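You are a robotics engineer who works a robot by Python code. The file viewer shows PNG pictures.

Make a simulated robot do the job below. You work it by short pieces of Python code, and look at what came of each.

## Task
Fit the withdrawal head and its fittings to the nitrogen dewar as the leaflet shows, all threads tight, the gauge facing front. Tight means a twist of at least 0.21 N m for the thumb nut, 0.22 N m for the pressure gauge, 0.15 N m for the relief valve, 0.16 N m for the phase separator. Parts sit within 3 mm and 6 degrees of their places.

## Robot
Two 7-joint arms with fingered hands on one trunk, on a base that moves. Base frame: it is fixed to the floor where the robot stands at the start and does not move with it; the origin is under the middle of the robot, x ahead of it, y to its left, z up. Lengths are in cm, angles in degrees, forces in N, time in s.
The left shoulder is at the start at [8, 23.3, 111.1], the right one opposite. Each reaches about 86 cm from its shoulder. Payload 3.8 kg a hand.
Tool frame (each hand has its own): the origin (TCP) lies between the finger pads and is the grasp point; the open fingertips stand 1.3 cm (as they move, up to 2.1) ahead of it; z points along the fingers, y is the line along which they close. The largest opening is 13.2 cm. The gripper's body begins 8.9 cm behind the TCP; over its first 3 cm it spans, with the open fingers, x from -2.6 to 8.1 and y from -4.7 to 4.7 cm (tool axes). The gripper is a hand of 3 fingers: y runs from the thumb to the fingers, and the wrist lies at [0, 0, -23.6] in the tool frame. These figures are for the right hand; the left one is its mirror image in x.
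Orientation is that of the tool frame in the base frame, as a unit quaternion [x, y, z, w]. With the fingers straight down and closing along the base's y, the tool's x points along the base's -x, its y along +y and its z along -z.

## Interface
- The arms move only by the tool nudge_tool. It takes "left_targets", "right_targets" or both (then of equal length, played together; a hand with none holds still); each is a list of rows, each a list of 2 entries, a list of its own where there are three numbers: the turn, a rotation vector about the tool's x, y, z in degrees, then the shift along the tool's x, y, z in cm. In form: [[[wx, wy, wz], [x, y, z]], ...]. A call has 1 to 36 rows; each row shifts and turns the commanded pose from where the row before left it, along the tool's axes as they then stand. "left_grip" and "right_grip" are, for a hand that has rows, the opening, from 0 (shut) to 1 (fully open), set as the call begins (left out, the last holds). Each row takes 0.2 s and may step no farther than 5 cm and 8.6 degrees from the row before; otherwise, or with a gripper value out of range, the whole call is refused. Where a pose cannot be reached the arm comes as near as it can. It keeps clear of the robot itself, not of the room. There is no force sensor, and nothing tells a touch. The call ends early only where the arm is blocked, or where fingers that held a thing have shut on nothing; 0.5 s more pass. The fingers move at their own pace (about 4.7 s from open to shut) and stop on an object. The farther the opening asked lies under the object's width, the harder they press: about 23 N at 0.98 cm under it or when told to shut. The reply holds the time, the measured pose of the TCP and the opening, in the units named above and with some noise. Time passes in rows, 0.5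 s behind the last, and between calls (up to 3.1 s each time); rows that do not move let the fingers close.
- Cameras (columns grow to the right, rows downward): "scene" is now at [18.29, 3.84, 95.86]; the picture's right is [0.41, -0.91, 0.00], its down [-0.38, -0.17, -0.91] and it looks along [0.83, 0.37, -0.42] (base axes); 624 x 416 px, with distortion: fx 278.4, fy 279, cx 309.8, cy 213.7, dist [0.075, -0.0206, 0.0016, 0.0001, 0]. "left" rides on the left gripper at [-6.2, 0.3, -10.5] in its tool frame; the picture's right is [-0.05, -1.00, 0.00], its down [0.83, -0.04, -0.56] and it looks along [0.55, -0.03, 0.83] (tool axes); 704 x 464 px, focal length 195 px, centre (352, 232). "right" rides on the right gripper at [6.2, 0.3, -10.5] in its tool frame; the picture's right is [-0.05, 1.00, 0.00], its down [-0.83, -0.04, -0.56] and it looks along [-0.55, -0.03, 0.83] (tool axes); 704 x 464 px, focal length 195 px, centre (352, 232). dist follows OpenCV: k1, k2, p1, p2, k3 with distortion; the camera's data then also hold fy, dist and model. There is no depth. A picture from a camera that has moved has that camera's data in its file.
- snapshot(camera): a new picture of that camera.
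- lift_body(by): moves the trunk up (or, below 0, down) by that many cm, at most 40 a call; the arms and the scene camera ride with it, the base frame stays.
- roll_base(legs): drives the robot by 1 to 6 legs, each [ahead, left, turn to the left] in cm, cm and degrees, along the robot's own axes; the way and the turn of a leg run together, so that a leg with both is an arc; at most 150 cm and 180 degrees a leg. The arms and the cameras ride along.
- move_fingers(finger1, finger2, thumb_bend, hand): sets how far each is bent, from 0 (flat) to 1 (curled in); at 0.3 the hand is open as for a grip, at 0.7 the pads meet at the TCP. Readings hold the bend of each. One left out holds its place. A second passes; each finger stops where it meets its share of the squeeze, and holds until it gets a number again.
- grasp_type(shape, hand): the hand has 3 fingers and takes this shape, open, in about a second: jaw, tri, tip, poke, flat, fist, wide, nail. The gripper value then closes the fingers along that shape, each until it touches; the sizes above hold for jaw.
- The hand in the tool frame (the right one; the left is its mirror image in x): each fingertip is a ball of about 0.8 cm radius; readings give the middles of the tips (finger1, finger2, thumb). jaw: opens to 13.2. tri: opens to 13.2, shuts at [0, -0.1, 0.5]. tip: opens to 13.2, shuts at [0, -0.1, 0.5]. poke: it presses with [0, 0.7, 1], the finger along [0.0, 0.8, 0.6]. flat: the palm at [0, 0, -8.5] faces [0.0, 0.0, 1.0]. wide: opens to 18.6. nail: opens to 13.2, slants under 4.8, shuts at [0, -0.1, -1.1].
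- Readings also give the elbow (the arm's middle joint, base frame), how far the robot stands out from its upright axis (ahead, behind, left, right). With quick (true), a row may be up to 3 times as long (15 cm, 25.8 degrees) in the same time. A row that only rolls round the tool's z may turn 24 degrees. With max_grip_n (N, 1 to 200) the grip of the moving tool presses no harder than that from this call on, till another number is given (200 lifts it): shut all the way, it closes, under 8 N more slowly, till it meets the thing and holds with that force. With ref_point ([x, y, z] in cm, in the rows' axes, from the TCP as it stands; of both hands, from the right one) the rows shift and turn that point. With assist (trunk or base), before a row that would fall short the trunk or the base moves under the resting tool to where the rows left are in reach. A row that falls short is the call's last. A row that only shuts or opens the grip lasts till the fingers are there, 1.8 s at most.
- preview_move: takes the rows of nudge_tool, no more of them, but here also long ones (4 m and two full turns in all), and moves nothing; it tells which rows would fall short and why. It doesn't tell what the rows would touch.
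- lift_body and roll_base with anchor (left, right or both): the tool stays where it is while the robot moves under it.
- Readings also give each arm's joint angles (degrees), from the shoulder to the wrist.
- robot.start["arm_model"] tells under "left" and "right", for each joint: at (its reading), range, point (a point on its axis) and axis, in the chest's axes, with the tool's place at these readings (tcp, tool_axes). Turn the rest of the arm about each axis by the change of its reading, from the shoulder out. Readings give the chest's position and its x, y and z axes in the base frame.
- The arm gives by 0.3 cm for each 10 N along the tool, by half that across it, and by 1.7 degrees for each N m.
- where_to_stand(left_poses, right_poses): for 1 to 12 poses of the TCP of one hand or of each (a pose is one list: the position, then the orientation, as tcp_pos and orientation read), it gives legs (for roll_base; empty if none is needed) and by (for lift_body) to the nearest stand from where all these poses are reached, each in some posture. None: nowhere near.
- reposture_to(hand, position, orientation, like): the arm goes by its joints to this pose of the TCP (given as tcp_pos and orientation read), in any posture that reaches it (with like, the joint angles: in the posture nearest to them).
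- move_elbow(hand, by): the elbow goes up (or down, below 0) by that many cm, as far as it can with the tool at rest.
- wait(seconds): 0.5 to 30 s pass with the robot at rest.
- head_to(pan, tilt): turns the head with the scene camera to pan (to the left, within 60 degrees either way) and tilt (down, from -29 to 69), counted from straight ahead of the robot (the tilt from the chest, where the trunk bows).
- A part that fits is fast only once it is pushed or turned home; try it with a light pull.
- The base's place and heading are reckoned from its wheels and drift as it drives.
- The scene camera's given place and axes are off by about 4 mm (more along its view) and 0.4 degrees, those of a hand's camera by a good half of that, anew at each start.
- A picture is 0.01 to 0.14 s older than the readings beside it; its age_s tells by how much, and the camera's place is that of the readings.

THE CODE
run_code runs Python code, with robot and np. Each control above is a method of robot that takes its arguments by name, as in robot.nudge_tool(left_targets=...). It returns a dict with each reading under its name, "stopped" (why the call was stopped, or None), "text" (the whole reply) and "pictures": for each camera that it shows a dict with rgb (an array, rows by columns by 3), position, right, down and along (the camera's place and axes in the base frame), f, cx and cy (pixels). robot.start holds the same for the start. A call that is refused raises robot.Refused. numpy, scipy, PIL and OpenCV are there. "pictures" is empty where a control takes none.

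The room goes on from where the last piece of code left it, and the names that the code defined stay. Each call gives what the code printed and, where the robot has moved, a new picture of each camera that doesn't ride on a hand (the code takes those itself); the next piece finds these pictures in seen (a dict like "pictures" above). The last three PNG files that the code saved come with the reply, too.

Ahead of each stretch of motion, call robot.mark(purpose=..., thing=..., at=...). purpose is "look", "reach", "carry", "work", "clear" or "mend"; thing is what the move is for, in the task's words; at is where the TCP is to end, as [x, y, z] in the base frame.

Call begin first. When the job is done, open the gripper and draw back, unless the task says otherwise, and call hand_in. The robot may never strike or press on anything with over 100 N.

Request:
begin()

```text
The code runs in /workdir/runs/start0.
t: 0.0
left_tcp_pos: [43.73, 30.36, 114.81]
left_orientation: [0.0, 1.0, 0.0, 0.001]
left_gripper_width: 13.17
left_shape: jaw
left_bend: [0.3, 0.3, 0.3]
left_fingertips: [[-1.19, 7.36, 0.44], [1.2, 7.43, 0.49], [-0.09, -7.48, 0.48]]
left_joint angles: [136.1, 86.7, -73.1, 97.2, -61.8, 115.2, -42.3]
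left_elbow: [24.25, 48.26, 124.42]
right_tcp_pos: [43.9, -2.34, 102.8]
right_orientation: [0.0, 1.0, 0.0, 0.0]
right_gripper_width: 13.2
right_shape: jaw
right_bend: [0.3, 0.3, 0.3]
right_fingertips: [[1.22, 7.45, 0.48], [-1.17, 7.43, 0.51], [0.04, -7.48, 0.37]]
right_joint angles: [112.5, 39.0, -48.2, 100.0, 98.1, -115.2, -2.1]
right_elbow: [40.07, -28.88, 113.17]
trunk travel left (down, up): [-39.5, 8.7]
robot x, y, heading: [0.42, 0.04, -0.0]
stands out: [52.4, 28.0, 54.9, 35.5]
chest position: [3.59, -0.03, 109.57]
chest axes: [[0.9098, 0.0, -0.415], [0.0, 1.0, 0.0], [0.415, 0.0, 0.9098]]
head pan, tilt: [24.2, 24.8]
at 0 s; pictures: scene
```

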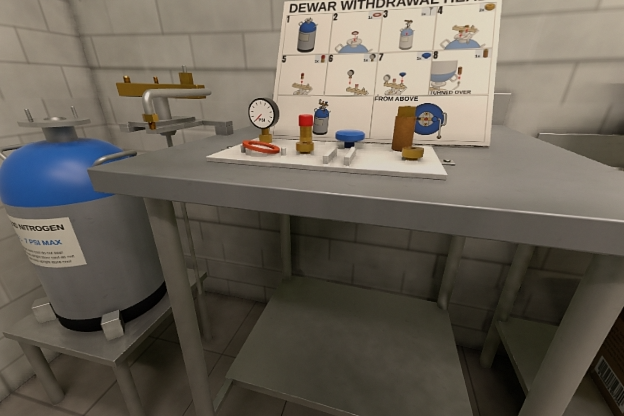

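```python
import json, os
from PIL import Image
print(robot.start.keys())
print(robot.start['arm_model'])
for c in ['scene','left','right']:
    r=robot.snapshot(camera=c)
    p=r['pictures'][c]
    print(c,{k:v for k,v in p.items() if k!='rgb'})
    im=Image.fromarray(p['rgb']); im=im.resize((im.width*2,im.height*2),Image.LANCZOS); im.save(f'{c}.png')
print([m for m in dir(robot) if not m.startswith('_')])
```

```text
dict_keys(['stopped', 'text', 't', 'left_tcp_pos', 'left_orientation', 'left_gripper_width', 'left_shape', 'left_bend', 'left_fingertips', 'left_joint angles', 'left_elbow', 'right_tcp_pos', 'right_orientation', 'right_gripper_width', 'right_shape', 'right_bend', 'right_fingertips', 'right_joint angles', 'right_elbow', 'trunk travel left (down, up)', 'robot x, y, heading', 'stands out', 'chest position', 'chest axes', 'head pan, tilt', 'pictures', 'arm_model'])
{'left': {'at': [136.11, 86.74, -73.1, 97.23, -61.8, 115.16, -42.32], 'range': [[-66.0, 170.0], [-23.0, 147.0], [-147.0, 147.0], [2.0, 144.0], [-164.0, 164.0], [-115.0, 115.0], [-172.0, 172.0]], 'point': [[2.0, 17.39, 0.0], [3.41, 23.25, 3.35], [5.76, 31.19, 8.36], [12.44, 48.03, 22.14], [16.91, 43.86, 30.02], [24.56, 30.32, 42.97], [26.85, 30.32, 37.97]], 'axis': [[0.0, -0.9553, -0.2955], [-0.7207, -0.2049, 0.6623], [-0.2422, -0.8207, -0.5175], [0.8784, 0.041, -0.4762], [-0.3782, 0.6687, -0.6401], [0.6725, 0.6737, 0.3063], [-0.4149, 0.0005, 0.9099]], 'slides': [False, False, False, False, False, False, False], 'tcp': [34.37, 30.31, 21.47], 'tool_axes': [[-0.9099, -0.0006, -0.4149], [-0.0003, 1.0, -0.0007], [0.4149, -0.0005, -0.9099]]}, 'right': {'at': [112.45, 39.04, -48.19, 99.97, 98.08, -115.17, -2.08], 'range': [[-66.0, 170.0], [-23.0, 147.0], [-147.0, 147.0], [2.0, 144.0], [-164.0, 164.0], [-115.0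, 115.0], [-172.0, 172.0]], 'point': [[2.0, -17.39, 0.0], [3.89, -23.46, 2.69], [12.18, -25.88, 7.03], [31.55, -28.96, 18.59], [32.65, -20.63, 23.96], [29.68, -2.32, 32.06], [31.97, -2.32, 27.06]], 'axis': [[0.0, -0.9553, 0.2955], [0.3819, -0.2731, -0.8829], [0.8578, -0.2508, 0.4486], [-0.5139, -0.4155, 0.7505], [-0.1467, 0.9045, 0.4003], [0.909, -0.0363, 0.4152], [0.4155, -0.0002, -0.9096]], 'slides': [False, False, False, False, False, False, False], 'tcp': [39.5, -2.33, 10.56], 'tool_axes': [[-0.9096, 0.0, -0.4155], [0.0, 1.0, -0.0002], [0.4155, -0.0002, -0.9096]]}}
scene {'position': array([18.29,  3.84, 95.86]), 'right': array([ 0.4106, -0.9118,  0.    ]), 'down': array([-0.3831, -0.1725, -0.9075]), 'along': array([ 0.8274,  0.3726, -0.4201]), 'f': 278.4, 'cx': 309.8, 'cy': 213.7, 'fy': 279.0, 'dist': array([ 0.075 , -0.0206,  0.0016,  0.0001,  0.    ]), 'model': 'radial', 'age_s': 0.04}
left {'position': array([ 49.84,  30.61, 125.18]), 'right': array([ 0.0518, -0.9986,  0.0018]), 'down': array([-0.8308, -0.0421,  0.555 ]), 'along': array([-0.5542, -0.0303, -0.8318]), 'f': 195.3, 'cx': 352.0, 'cy': 232.0, 'age_s': 0.049}
right {'position': array([ 37.63,  -2.01, 113.22]), 'right': array([5.170e-02, 9.987e-01, 3.000e-04]), 'down': array([ 0.8302, -0.0432,  0.5557]), 'along': array([ 0.555 , -0.0286, -0.8313]), 'f': 195.3, 'cx': 352.0, 'cy': 232.0, 'age_s': 0.027}
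['Refused', 'start']
at 0 s; pictures: scene.png, left.png, right.png
```

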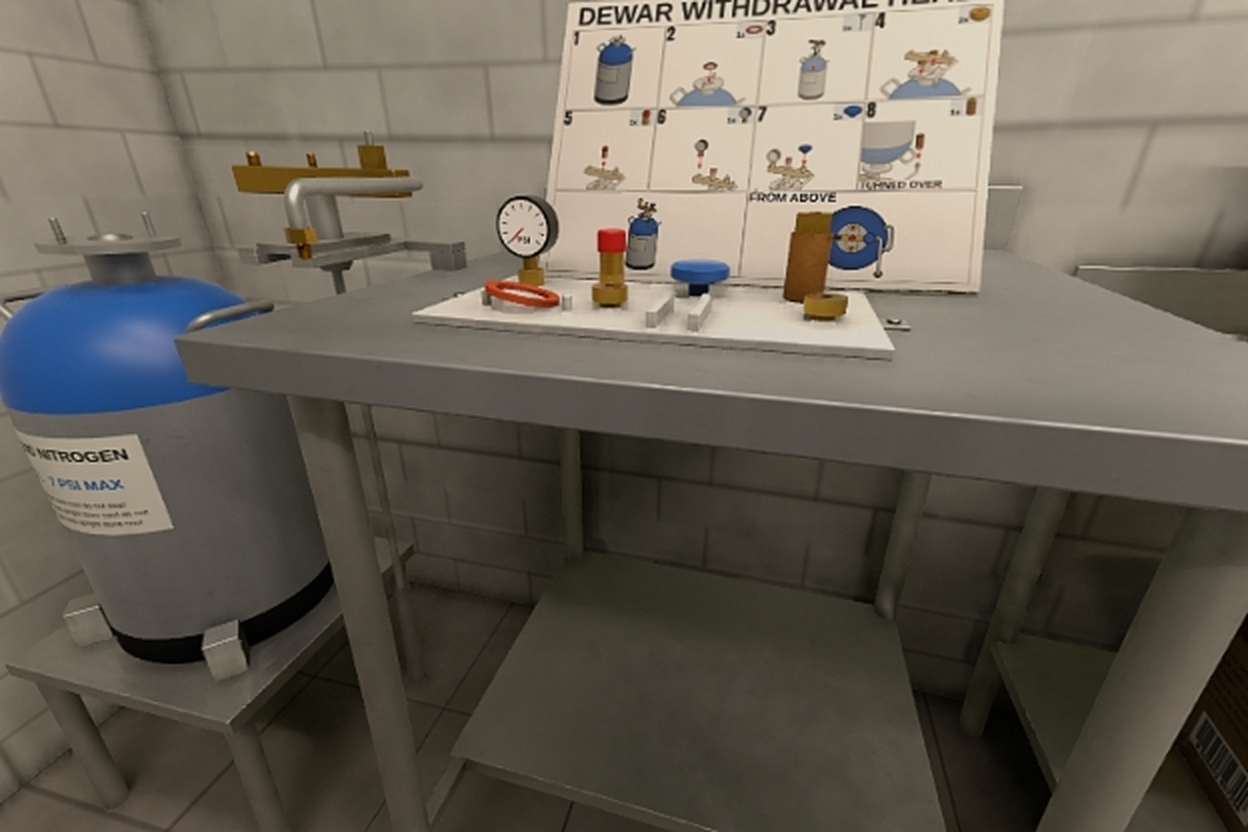

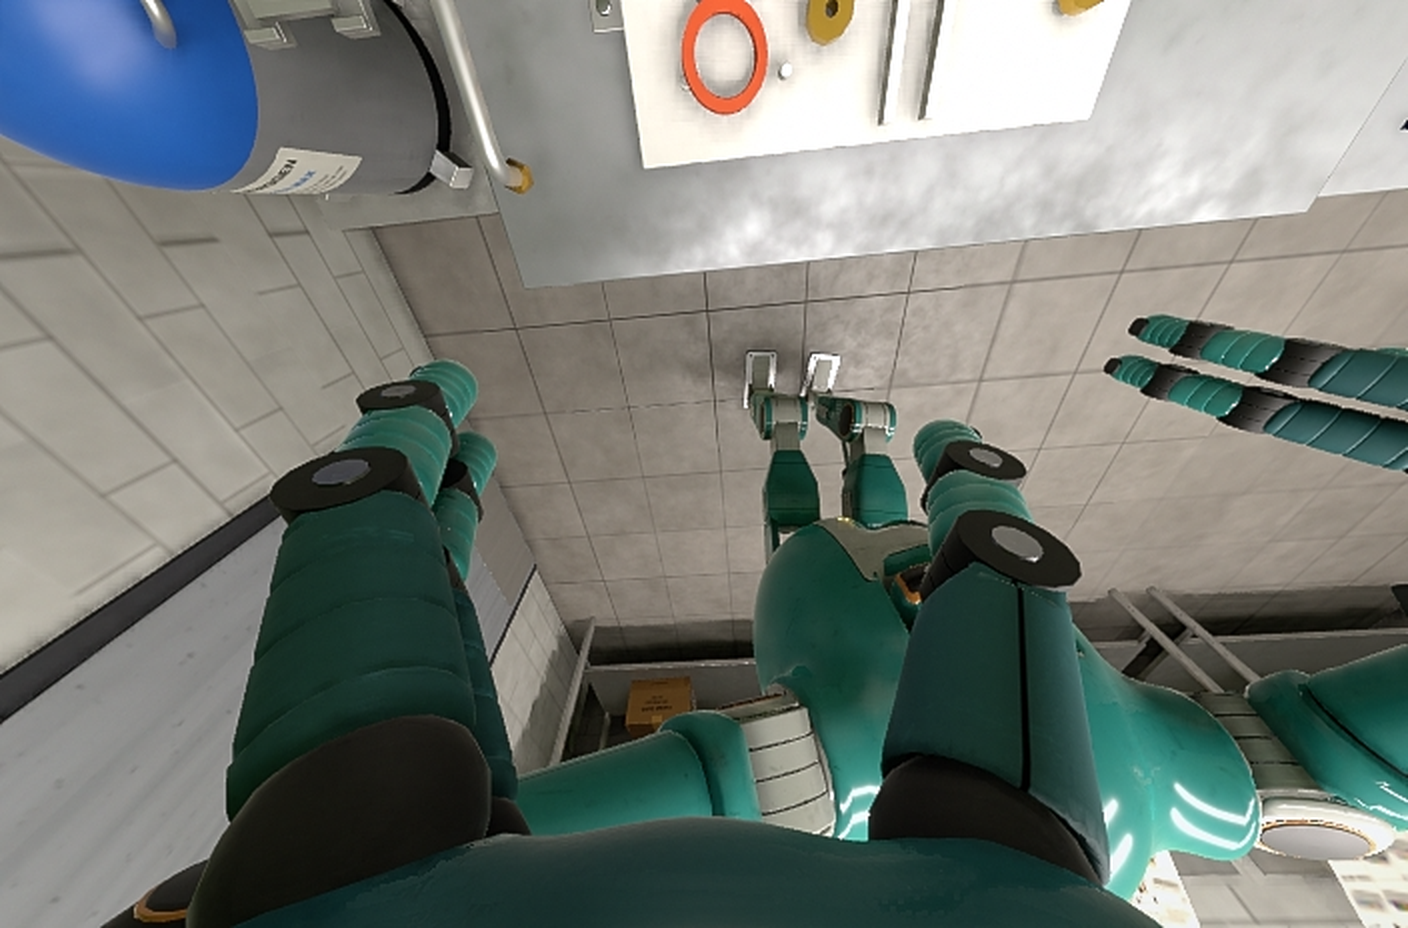

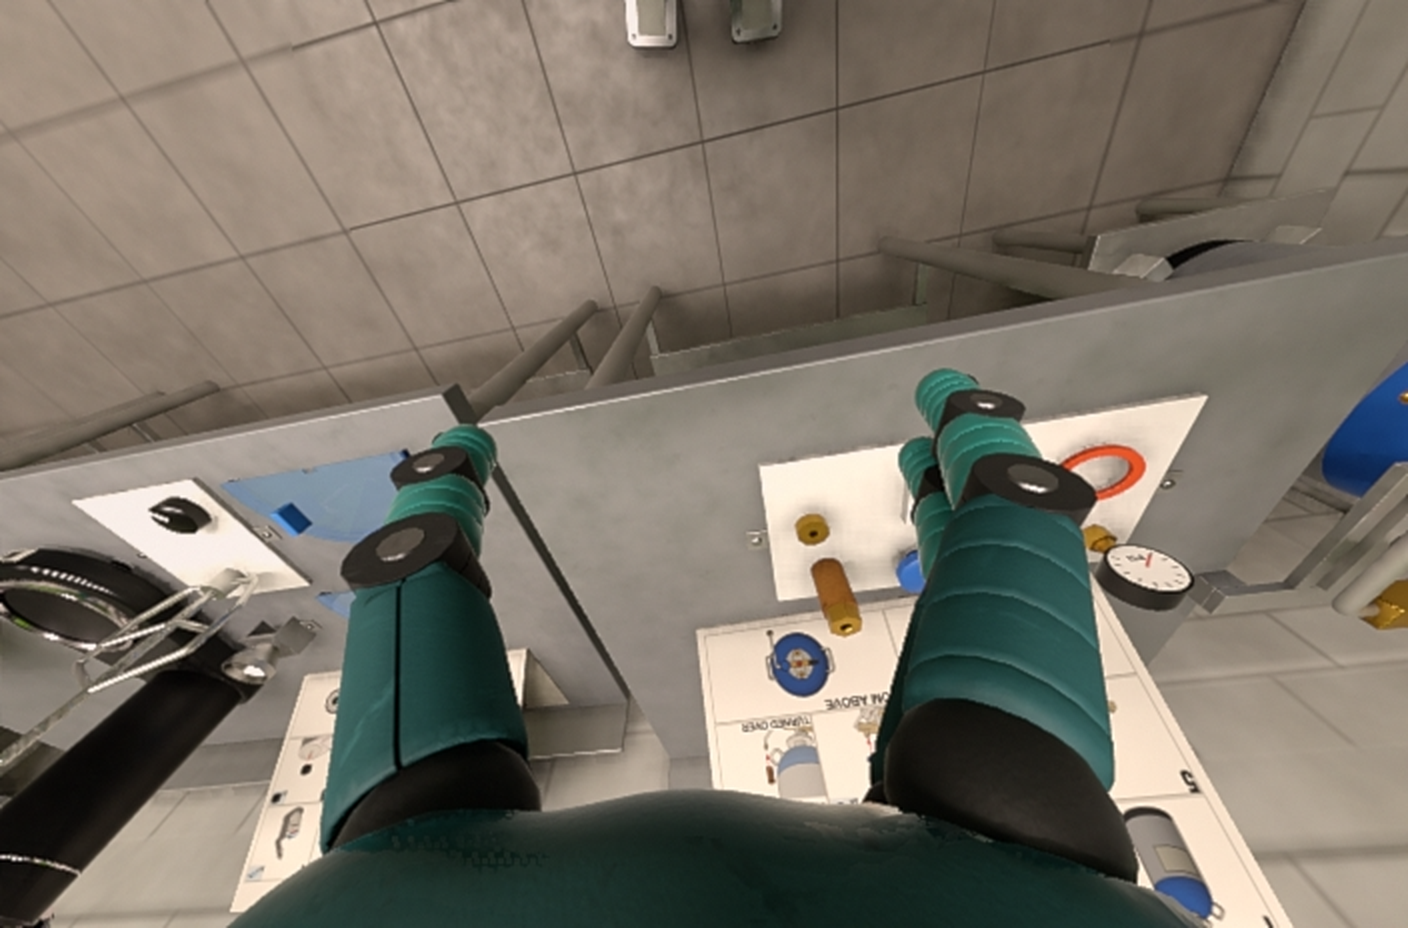

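```python
import cv2
from scipy.spatial.transform import Rotation as R
def snap(c,n=1):
    acc=None
    for i in range(n):
        r=robot.snapshot(camera=c); p=r['pictures'][c]
        acc=p['rgb'].astype(float) if acc is None else acc+p['rgb']
    p=dict(p); p['rgb']=(acc/n).clip(0,255).astype(np.uint8); p['f64']=acc/n
    global last
    last=r
    return p
def crop(p,x0,y0,x1,y1,s,name,grid=0):
    im=Image.fromarray(p['rgb'] if isinstance(p,dict) else p).crop((x0,y0,x1,y1)).resize((int((x1-x0)*s),int((y1-y0)*s)),Image.BICUBIC)
    if grid:
        from PIL import ImageDraw
        d=ImageDraw.Draw(im)
        for x in range((x0//grid+1)*grid,x1,grid):
            X=(x-x0+0.5)*s; d.line([(X,0),(X,8)],fill=(0,255,0)); d.text((X+2,8),str(x),fill=(0,255,0))
            for y in range((y0//grid+1)*grid,y1,grid):
                Y=(y-y0+0.5)*s; d.ellipse([X-1,Y-1,X+1,Y+1],fill=(0,255,0))
        for y in range((y0//grid+1)*grid,y1,grid):
            Y=(y-y0+0.5)*s; d.line([(0,Y),(8,Y)],fill=(0,255,0)); d.text((10,Y-4),str(y),fill=(0,255,0))
    im.save(name)
S0=snap('scene',12); L0=snap('left',6); R0=snap('right',6)
print(last['t'])
crop(S0,265,0,505,150,6,'a.png')
crop(S0,195,85,465,190,5,'b.png',20)
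crop(S0,0,55,250,200,6,'c.png',20)
```

```text
Traceback (most recent call last):
  File "code2", line 26, in <module>
    print(last['t'])
          ~~~~^^^^^
KeyError: 't'
at 0 s; pictures: none, as the robot has not moved
```

```python
print(last.keys(), last['text'])
crop(S0,265,0,505,150,6,'a.png')
crop(S0,195,85,465,190,5,'b.png',20)
crop(S0,0,55,250,200,6,'c.png',20)
```

```text
dict_keys(['stopped', 'text', 'taken', 'pictures']) taken
at 0 s; pictures: a.png, b.png, c.png
```

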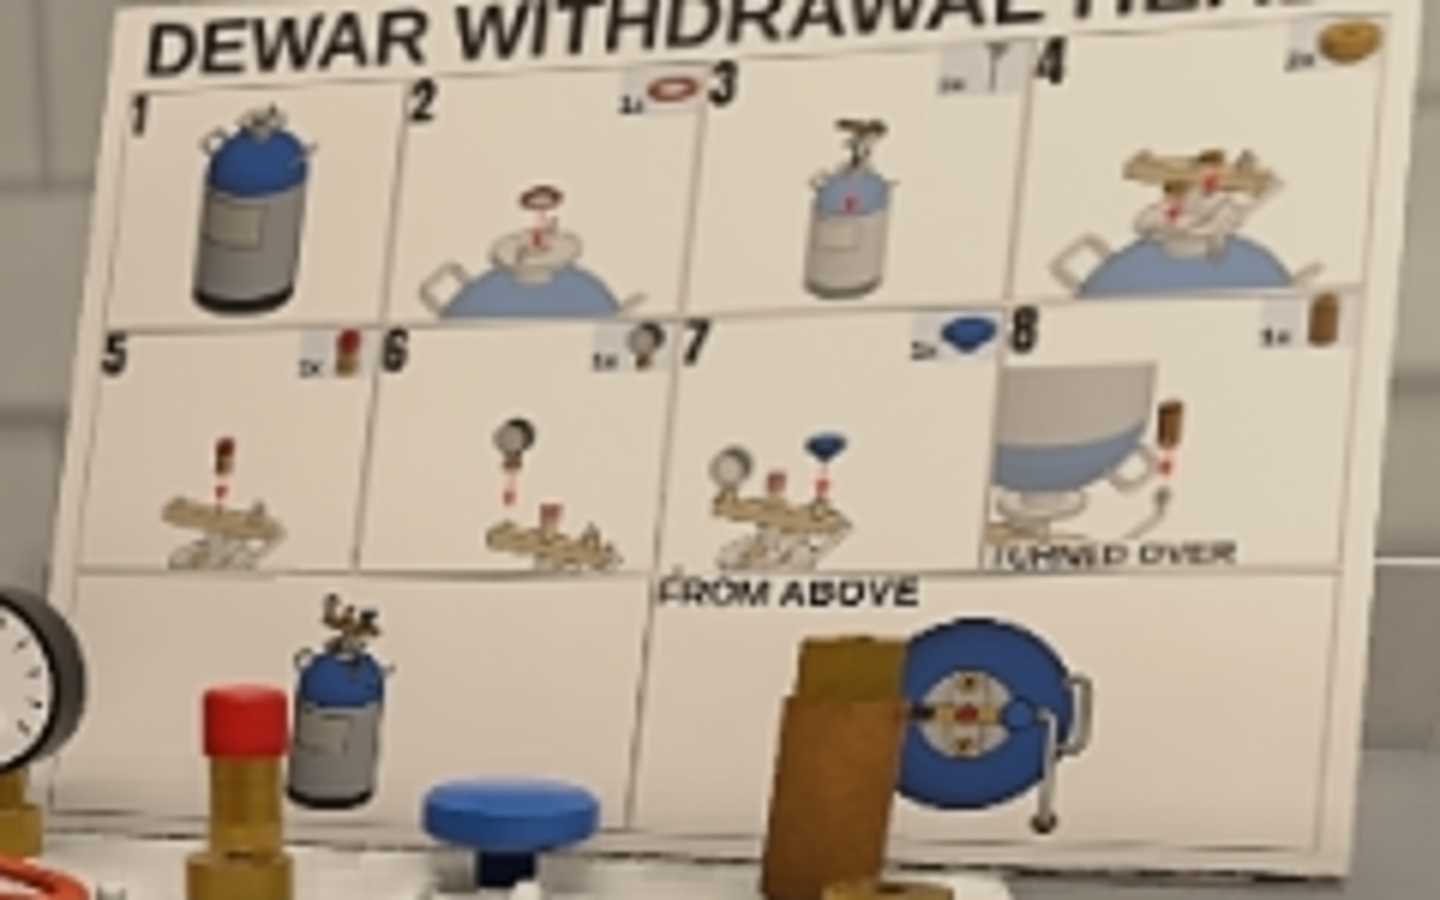

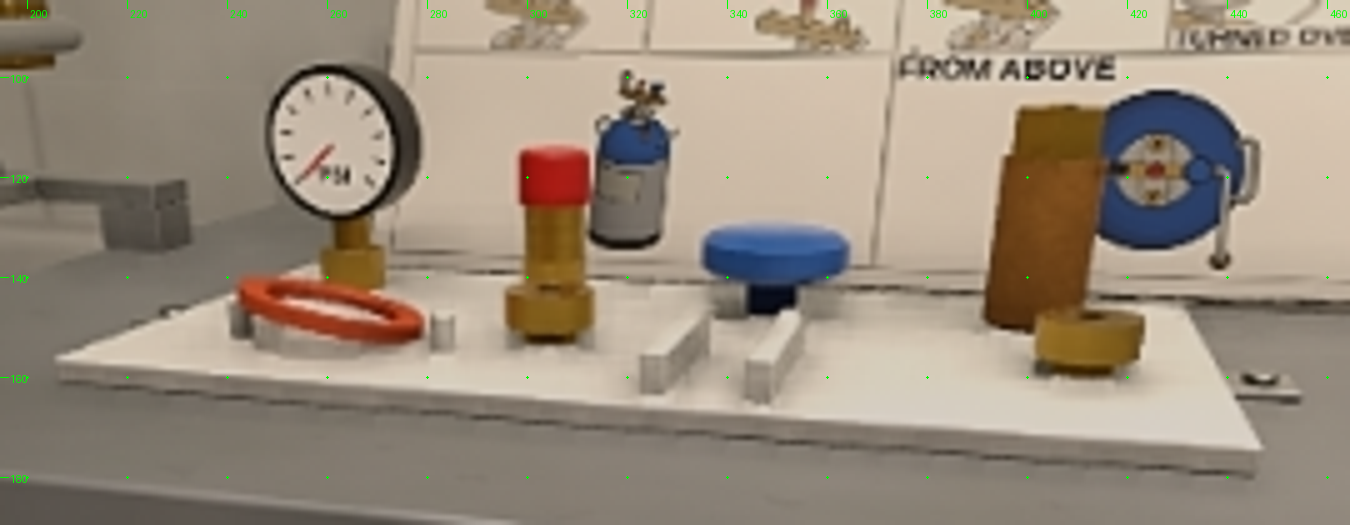

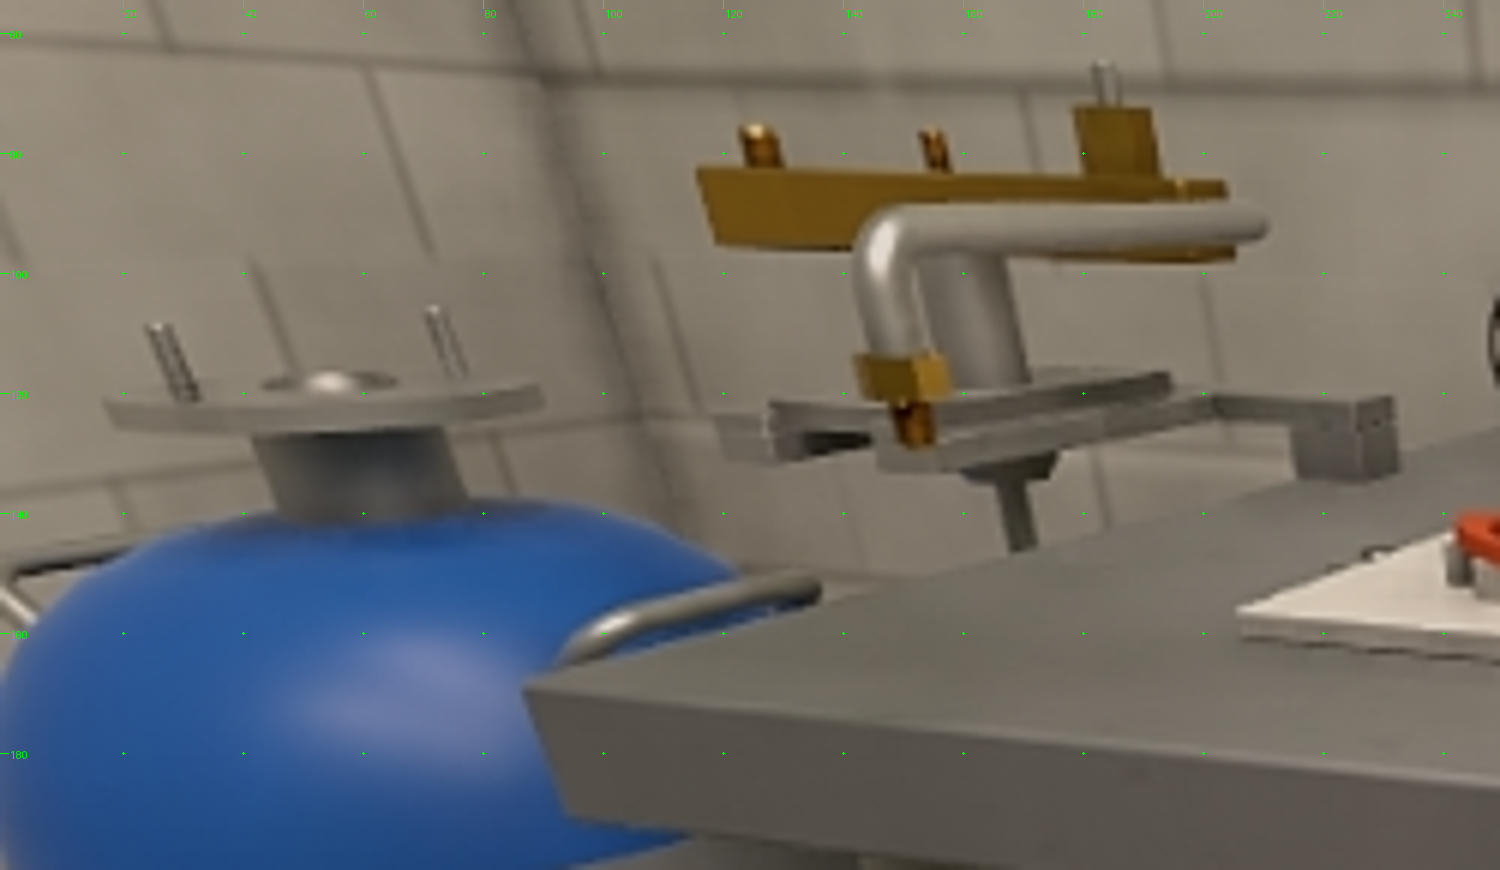

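```python
def ray(p,u,v):
    if 'dist' in p and p.get('dist') is not None:
        K=np.array([[p['f'],0,p['cx']],[0,p['fy'],p['cy']],[0,0,1]])
        xy=cv2.undistortPoints(np.array([[[u,v]]],float),K,np.array(p['dist'],float))[0,0]
    else: xy=((u-p['cx'])/p['f'],(v-p['cy'])/p['f'])
    d=np.array(p['right'])*xy[0]+np.array(p['down'])*xy[1]+np.array(p['along'])
    return np.array(p['position'],float),d/np.linalg.norm(d)
def proj(p,X):
    X=np.atleast_2d(np.array(X,float))-p['position']
    C=np.stack([X@p['right'],X@p['down'],X@p['along']],1)
    if 'dist' in p:
        K=np.array([[p['f'],0,p['cx']],[0,p['fy'],p['cy']],[0,0,1]])
        return cv2.projectPoints(C,np.zeros(3),np.zeros(3),K,np.array(p['dist'],float))[0][:,0]
    return np.stack([p['cx']+p['f']*C[:,0]/C[:,2],p['cy']+p['f']*C[:,1]/C[:,2]],1)
def tri(*obs):
    A=np.zeros((3,3));b=np.zeros(3);rs=[]
    for p,u,v in obs:
        o,d=ray(p,u,v);M=np.eye(3)-np.outer(d,d);A+=M;b+=M@o;rs.append((o,M))
    X=np.linalg.solve(A,b)
    return X.round(2),[round(float(np.linalg.norm(M@(X-o))),2) for o,M in rs]
def onz(p,u,v,z):
    o,d=ray(p,u,v);return (o+d*(z-o[2])/d[2]).round(2)
np.set_printoptions(suppress=True,precision=3,linewidth=150)
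crop(L0,200,0,580,160,4,'a.png',20)
crop(R0,360,180,704,340,4,'b.png',20)
crop(L0,0,0,280,130,5,'c.png',20)
```

```text
at 0 s; pictures: a.png, b.png, c.png
```

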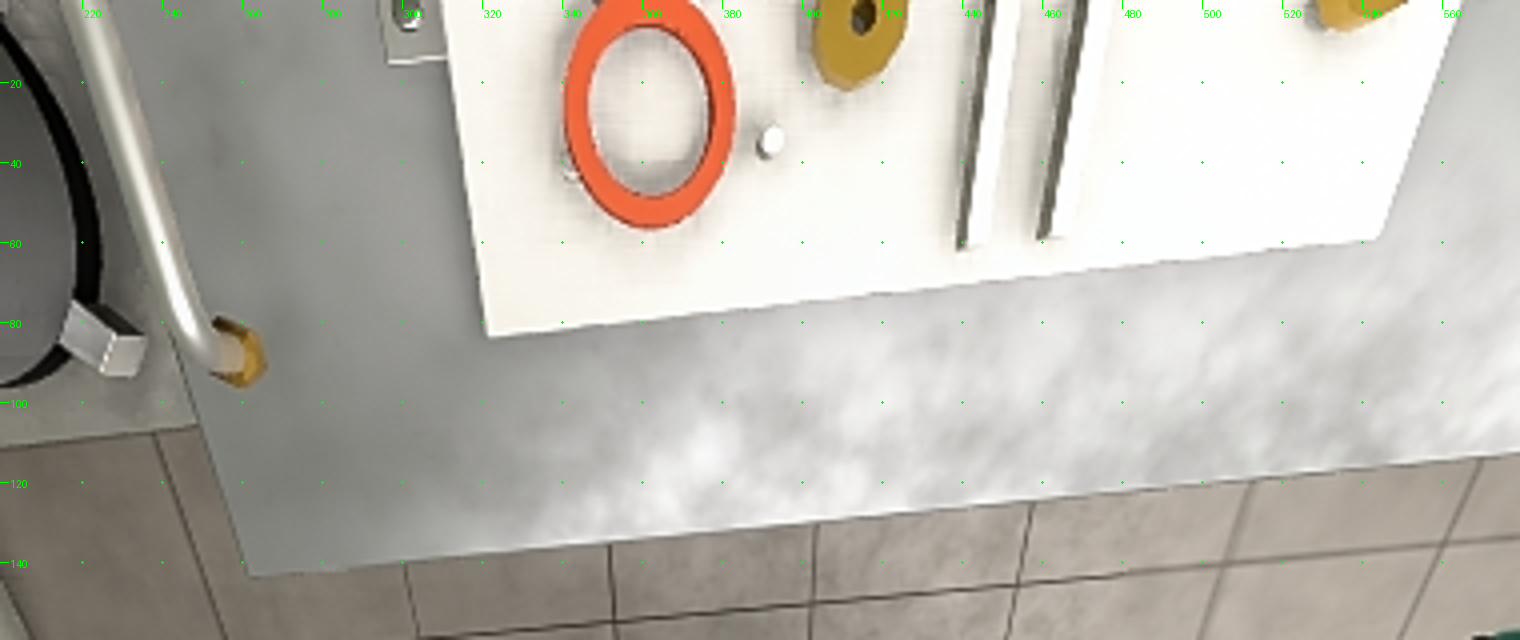

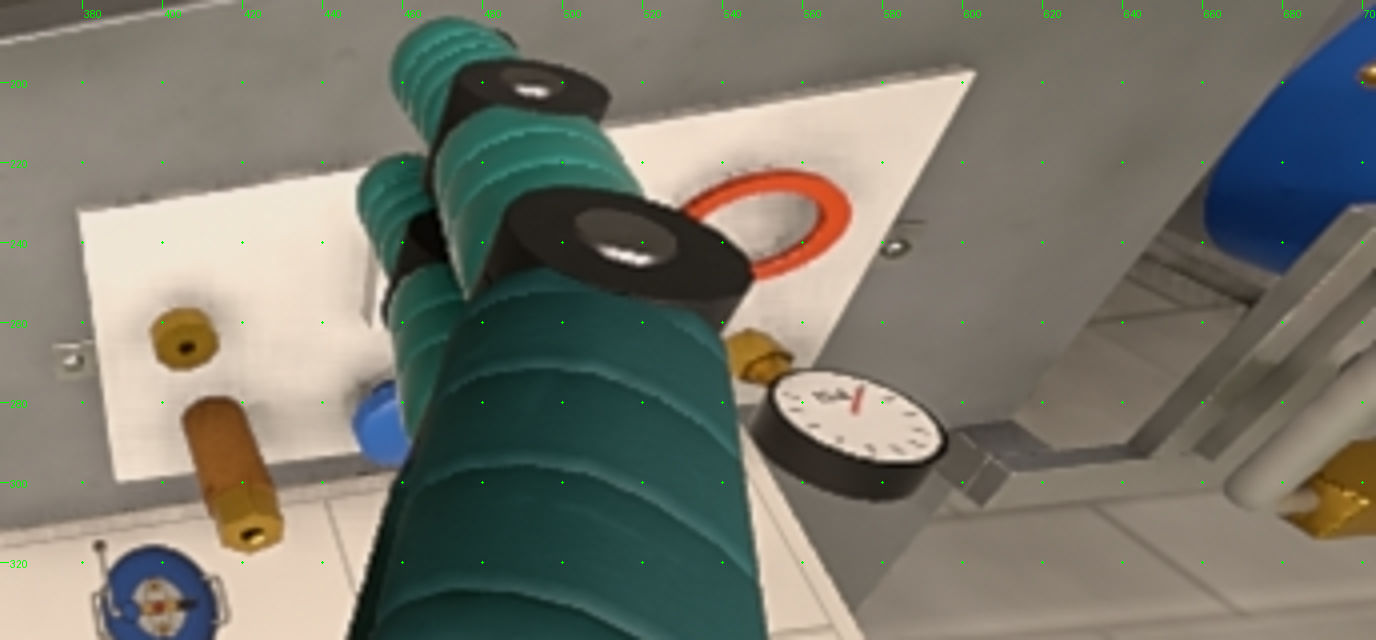

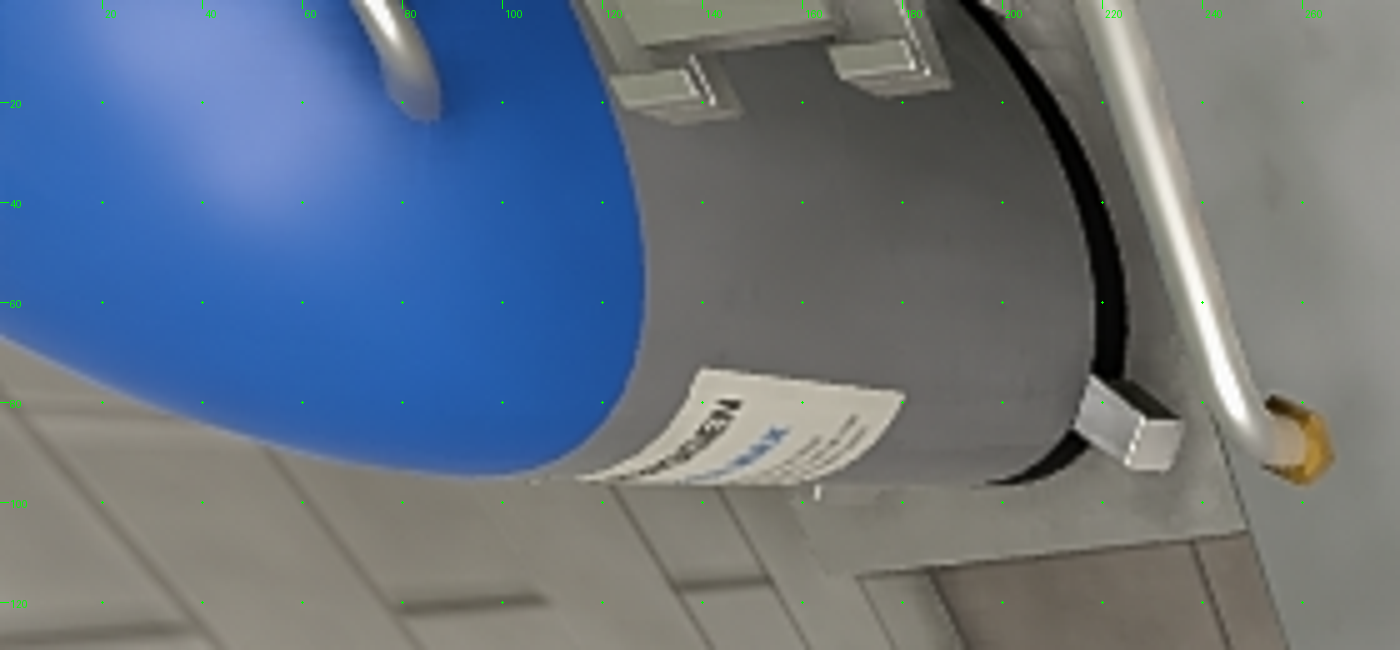

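```python
print('tray FL',tri((S0,205.7,156),(L0,321.5,83.3),(R0,603,197.5)))
print('tray FR',tri((S0,446.5,174.2),(L0,544.5,59),(R0,379,233)))
print('table FL',tri((S0,86.5,169.3),(L0,262,143.5)))
print('nut R top',tri((S0,412.7,147.3),(R0,405.7,266)))
print('sep top',tri((S0,407.3,105.8),(R0,422.5,313)))
print('gauge centre',tri((S0,260.7,113.5),(R0,573.3,283)))
print('nut L top',tri((S0,304.5,142),(L0,415.3,3.5)))
print('gasket',tri((S0,260.5,145),(L0,361.7,26.5)))
print('spout',tri((S0,150,115),(L0,259,87.5)))
print('bracket top corner',tri((S0,225.3,121.3),(R0,604,305.5)))
print('chock',tri((S0,113,330),(L0,230,89)))
print('stool corner',tri((S0,3,333),(L0,171,114.5)))
```

```text
tray FL (array([51.75, 35.97, 85.47]), [0.67, 0.48, 0.2])
tray FR (array([56.66,  1.82, 85.59]), [0.5, 0.4, 0.21])
table FL (array([41.7 , 47.93, 84.36]), [0.64, 0.64])
nut R top (array([63.14,  6.87, 87.07]), [0.37, 0.37])
sep top (array([69.76,  9.28, 92.3 ]), [0.32, 0.32])
gauge centre (array([65.23, 34.71, 90.53]), [0.36, 0.36])
nut L top (array([60.64, 23.31, 87.41]), [0.53, 0.53])
gasket (array([58.21, 30.15, 86.74]), [0.63, 0.63])
spout (array([50.33, 44.12, 91.1 ]), [0.65, 0.65])
bracket top corner (array([78.45, 53.67, 86.37]), [1.05, 1.05])
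chock (array([50.82, 77.91, 32.43]), [0.83, 0.83])
stool corner (array([ 40.14, 106.54,  30.38]), [1.63, 1.63])
at 0 s; pictures: none, as the robot has not moved
```

```python
crop(S0,0,130,260,416,4,'a.png',20)
for nm,uv in dict(neck=(54,118),studF=(30.5,121),studB=(76,117),flL=(16.5,121),flR=(89,118.5),col=(162,117),tube=(168,140),tube2=(200,285),portG=(126.5,82),portR=(155.5,83),stem=(184,72)).items():
    o,d=ray(S0,*uv); print(nm,'az',np.degrees(np.arctan2(d[1],d[0])).round(2),'slope',(d[2]/np.hypot(d[0],d[1])).round(4))
for uv in [(120,95.5),(195,96.5)]:
    o,d=ray(L0,*uv); print('L edge az',np.degrees(np.arctan2(d[1],d[0])))
print(onz(S0,113,330,32.4),onz(S0,44,313,32.4),onz(S0,116,363,30.2),onz(S0,3,333,30.2))
```

```text
neck az 64.21 slope -0.0895
studF az 66.71 slope -0.0939
studB az 61.77 slope -0.0891
flL az 68.04 slope -0.0924
flR az 60.33 slope -0.094
col az 50.51 slope -0.0961
tube az 50.39 slope -0.1632
tube2 az 50.08 slope -0.7274
portG az 54.27 slope -0.0047
portR az 50.32 slope -0.0056
stem az 45.77 slope 0.0243
L edge az 91.69450402831184
L edge az 91.38831153216924
[50.31 78.69 32.4 ] [ 46.82 103.67  32.4 ] [44.85 70.1  30.2 ] [ 39.06 108.52  30.2 ]
at 0 s; pictures: a.png
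```

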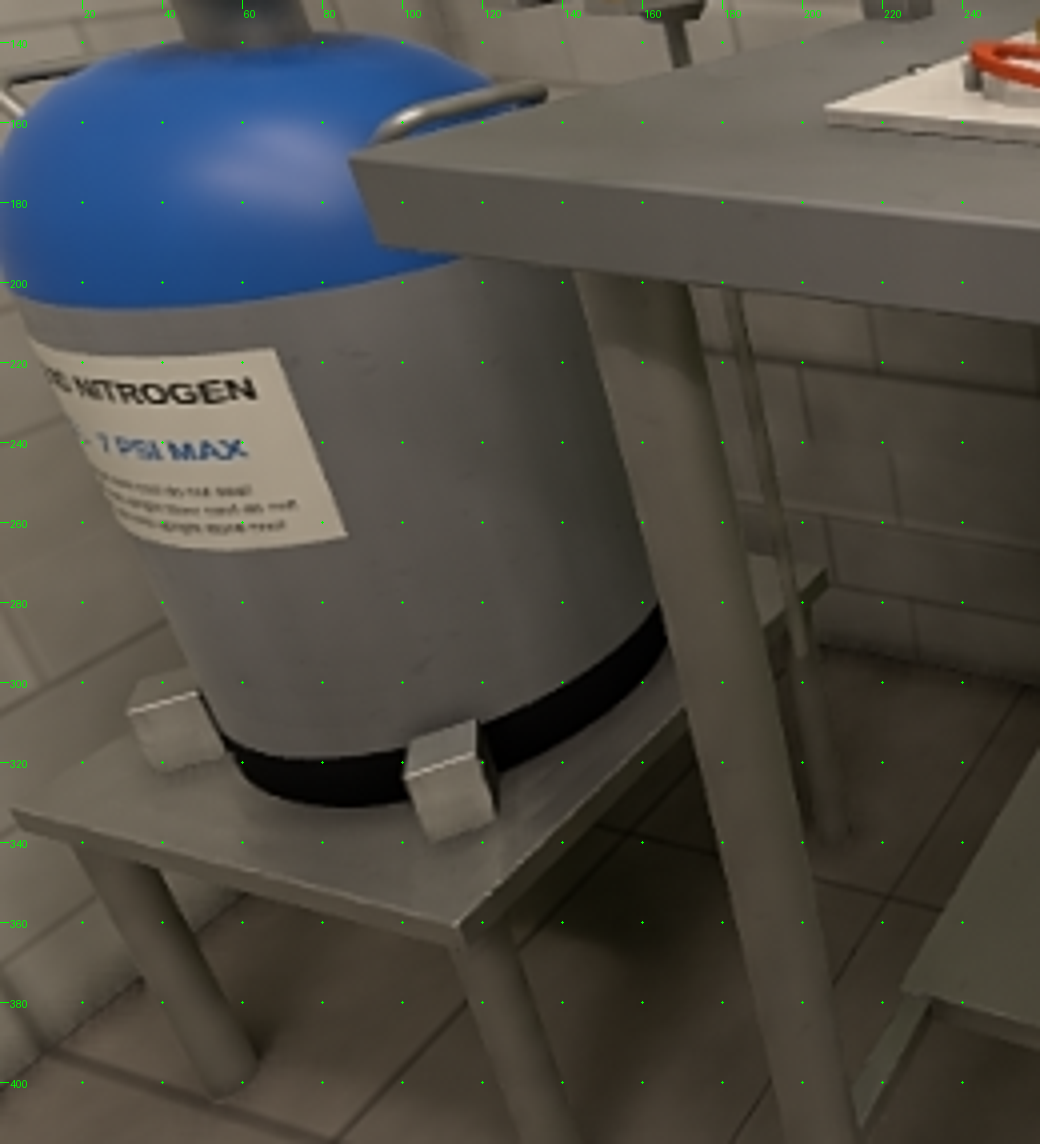

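```python
TH=np.radians(8.2)
def toroom(X):
    X=np.array(X,float);c,s=np.cos(TH),np.sin(TH);return np.array([c*X[0]+s*X[1],-s*X[0]+c*X[1],X[2]]).round(2)
def fromroom(X):
    X=np.array(X,float);c,s=np.cos(TH),np.sin(TH);return np.array([c*X[0]-s*X[1],s*X[0]+c*X[1],X[2]])
for uv in [(188,115),(216,180),(268,283),(295,330)]: print('wall',toroom(onz(L0,*uv,0)))
for uv in [(380,176),(412,177),(380,205)]: print('feet',onz(L0,*uv,0))
print('feet R',onz(R0,325,23,0),onz(R0,378,20,0))
print('leaflet',toroom(onz(S0,490,146,84.7)),toroom(onz(S0,270,139,84.7)))
print('back wall',toroom(onz(S0,230,297,0)))
AM=robot.start['arm_model']
def fk(hand,q,st):
    m=AM[hand]; T=np.eye(4); pts=[]
    for i in range(7):
        a=np.array(m['axis'][i]);a=a/np.linalg.norm(a);p=np.array(m['point'][i])
        Rm=R.from_rotvec(a*np.radians(q[i]-m['at'][i])).as_matrix()
        Ti=np.eye(4);Ti[:3,:3]=Rm;Ti[:3,3]=p-Rm@p
        pts.append((T@np.r_[p,1])[:3]);T=T@Ti
    C=np.array(st['chest axes']).T;c=np.array(st['chest position'])
    pos=C@(T@np.r_[m['tcp'],1])[:3]+c
    Rt=C@T[:3,:3]@np.array(m['tool_axes']).T
    return pos,Rt,np.array([C@p+c for p in pts])
st=robot.start
for h in ['left','right']:
    print(fk(h,st[h+'_joint angles'],st))
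print(robot.start['text'])
```

```text
wall [ 55.83 113.31   0.  ]
wall [ 19.39 115.33   0.  ]
wall [-79.19 113.74  -0.  ]
wall [-159.2   108.68    0.  ]
feet [10.85 10.22  0.  ]
feet [ 11.27 -10.62   0.  ]
feet [-9.69  7.5  -0.  ]
feet R [ 10.59 -11.57   0.  ] [10.85  9.93  0.  ]
leaflet [ 80.65 -16.53  84.7 ] [77.47 27.36 84.7 ]
back wall [112.78  69.33   0.  ]
(array([ 43.772,  30.276, 114.837]), array([[-1.   , -0.001, -0.001],
       [-0.001,  1.   , -0.   ],
       [ 0.001, -0.   , -1.   ]]), array([[  5.41 ,  17.36 , 108.74 ],
       [  8.083,  23.22 , 111.202],
       [ 12.306,  31.157, 114.786],
       [ 24.115,  47.987, 124.552],
       [ 31.453,  43.816, 129.864],
       [ 43.787,  30.274, 138.468],
       [ 43.791,  30.277, 132.969]]))
(array([ 43.877,  -2.339, 102.806]), array([[-1.   , -0.002,  0.001],
       [-0.002,  1.   , -0.001],
       [-0.001, -0.001, -1.   ]]), array([[  5.41 , -17.42 , 108.74 ],
       [  8.246, -23.49 , 110.405],
       [ 17.591, -25.901, 110.919],
       [ 40.012, -28.961, 113.411],
       [ 43.227, -20.626, 117.842],
       [ 43.854,  -2.314, 126.442],
       [ 43.865,  -2.317, 120.942]]))
t: 0.0
left_tcp_pos: [43.73, 30.36, 114.81]
left_orientation: [0.0, 1.0, 0.0, 0.001]
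left_gripper_width: 13.17
left_shape: jaw
left_bend: [0.3, 0.3, 0.3]
left_fingertips: [[-1.19, 7.36, 0.44], [1.2, 7.43, 0.49], [-0.09, -7.48, 0.48]]
left_joint angles: [136.1, 86.7, -73.1, 97.2, -61.8, 115.2, -42.3]
left_elbow: [24.25, 48.26, 124.42]
right_tcp_pos: [43.9, -2.34, 102.8]
right_orientation: [0.0, 1.0, 0.0, 0.0]
right_gripper_width: 13.2
right_shape: jaw
right_bend: [0.3, 0.3, 0.3]
right_fingertips: [[1.22, 7.45, 0.48], [-1.17, 7.43, 0.51], [0.04, -7.48, 0.37]]
right_joint angles: [112.5, 39.0, -48.2, 100.0, 98.1, -115.2, -2.1]
right_elbow: [40.07, -28.88, 113.17]
trunk travel left (down, up): [-39.5, 8.7]
robot x, y, heading: [0.42, 0.04, -0.0]
stands out: [52.4, 28.0, 54.9, 35.5]
chest position: [3.59, -0.03, 109.57]
chest axes: [[0.9098, 0.0, -0.415], [0.0, 1.0, 0.0], [0.415, 0.0, 0.9098]]
head pan, tilt: [24.2, 24.8]
at 0 s; pictures: none, as the robot has not moved
```

```python
for c in ['left','scene']:
    for i in range(4):
        p=robot.snapshot(camera=c)['pictures'][c]; print(c,p['position'],p['along'],p['right'])
r=robot.preview_move(left_targets=[[[0,0,0],[0,0,5]]]); print(r.keys()); print(r['text'])
crop(S0,232,130,322,165,16,'a.png',10)
crop(L0,330,0,435,65,14,'b.png',10)
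crop(R0,520,210,590,260,16,'c.png',10)
```

```text
left [ 49.84  30.61 125.18] [-0.554 -0.03  -0.832] [ 0.052 -0.999  0.002]
left [ 49.84  30.61 125.18] [-0.554 -0.03  -0.832] [ 0.052 -0.999  0.002]
left [ 49.84  30.61 125.18] [-0.554 -0.03  -0.832] [ 0.052 -0.999  0.002]
left [ 49.84  30.61 125.18] [-0.554 -0.03  -0.832] [ 0.052 -0.999  0.002]
scene [18.29  3.84 95.86] [ 0.827  0.373 -0.42 ] [ 0.411 -0.912  0.   ]
scene [18.29  3.84 95.86] [ 0.827  0.373 -0.42 ] [ 0.411 -0.912  0.   ]
scene [18.29  3.84 95.86] [ 0.827  0.373 -0.42 ] [ 0.411 -0.912  0.   ]
scene [18.29  3.84 95.86] [ 0.827  0.373 -0.42 ] [ 0.411 -0.912  0.   ]
dict_keys(['stopped', 'text', 'every row is in reach', 'left fingertips at the last pose, as now bent (base frame)', 'pictures'])
every row is in reach
left fingertips at the last pose, as now bent (base frame): [[44.9, 37.7, 109.3], [42.5, 37.7, 109.3], [43.7, 22.8, 109.4]]
at 0 s; pictures: scene, a.png, b.png, c.png
```

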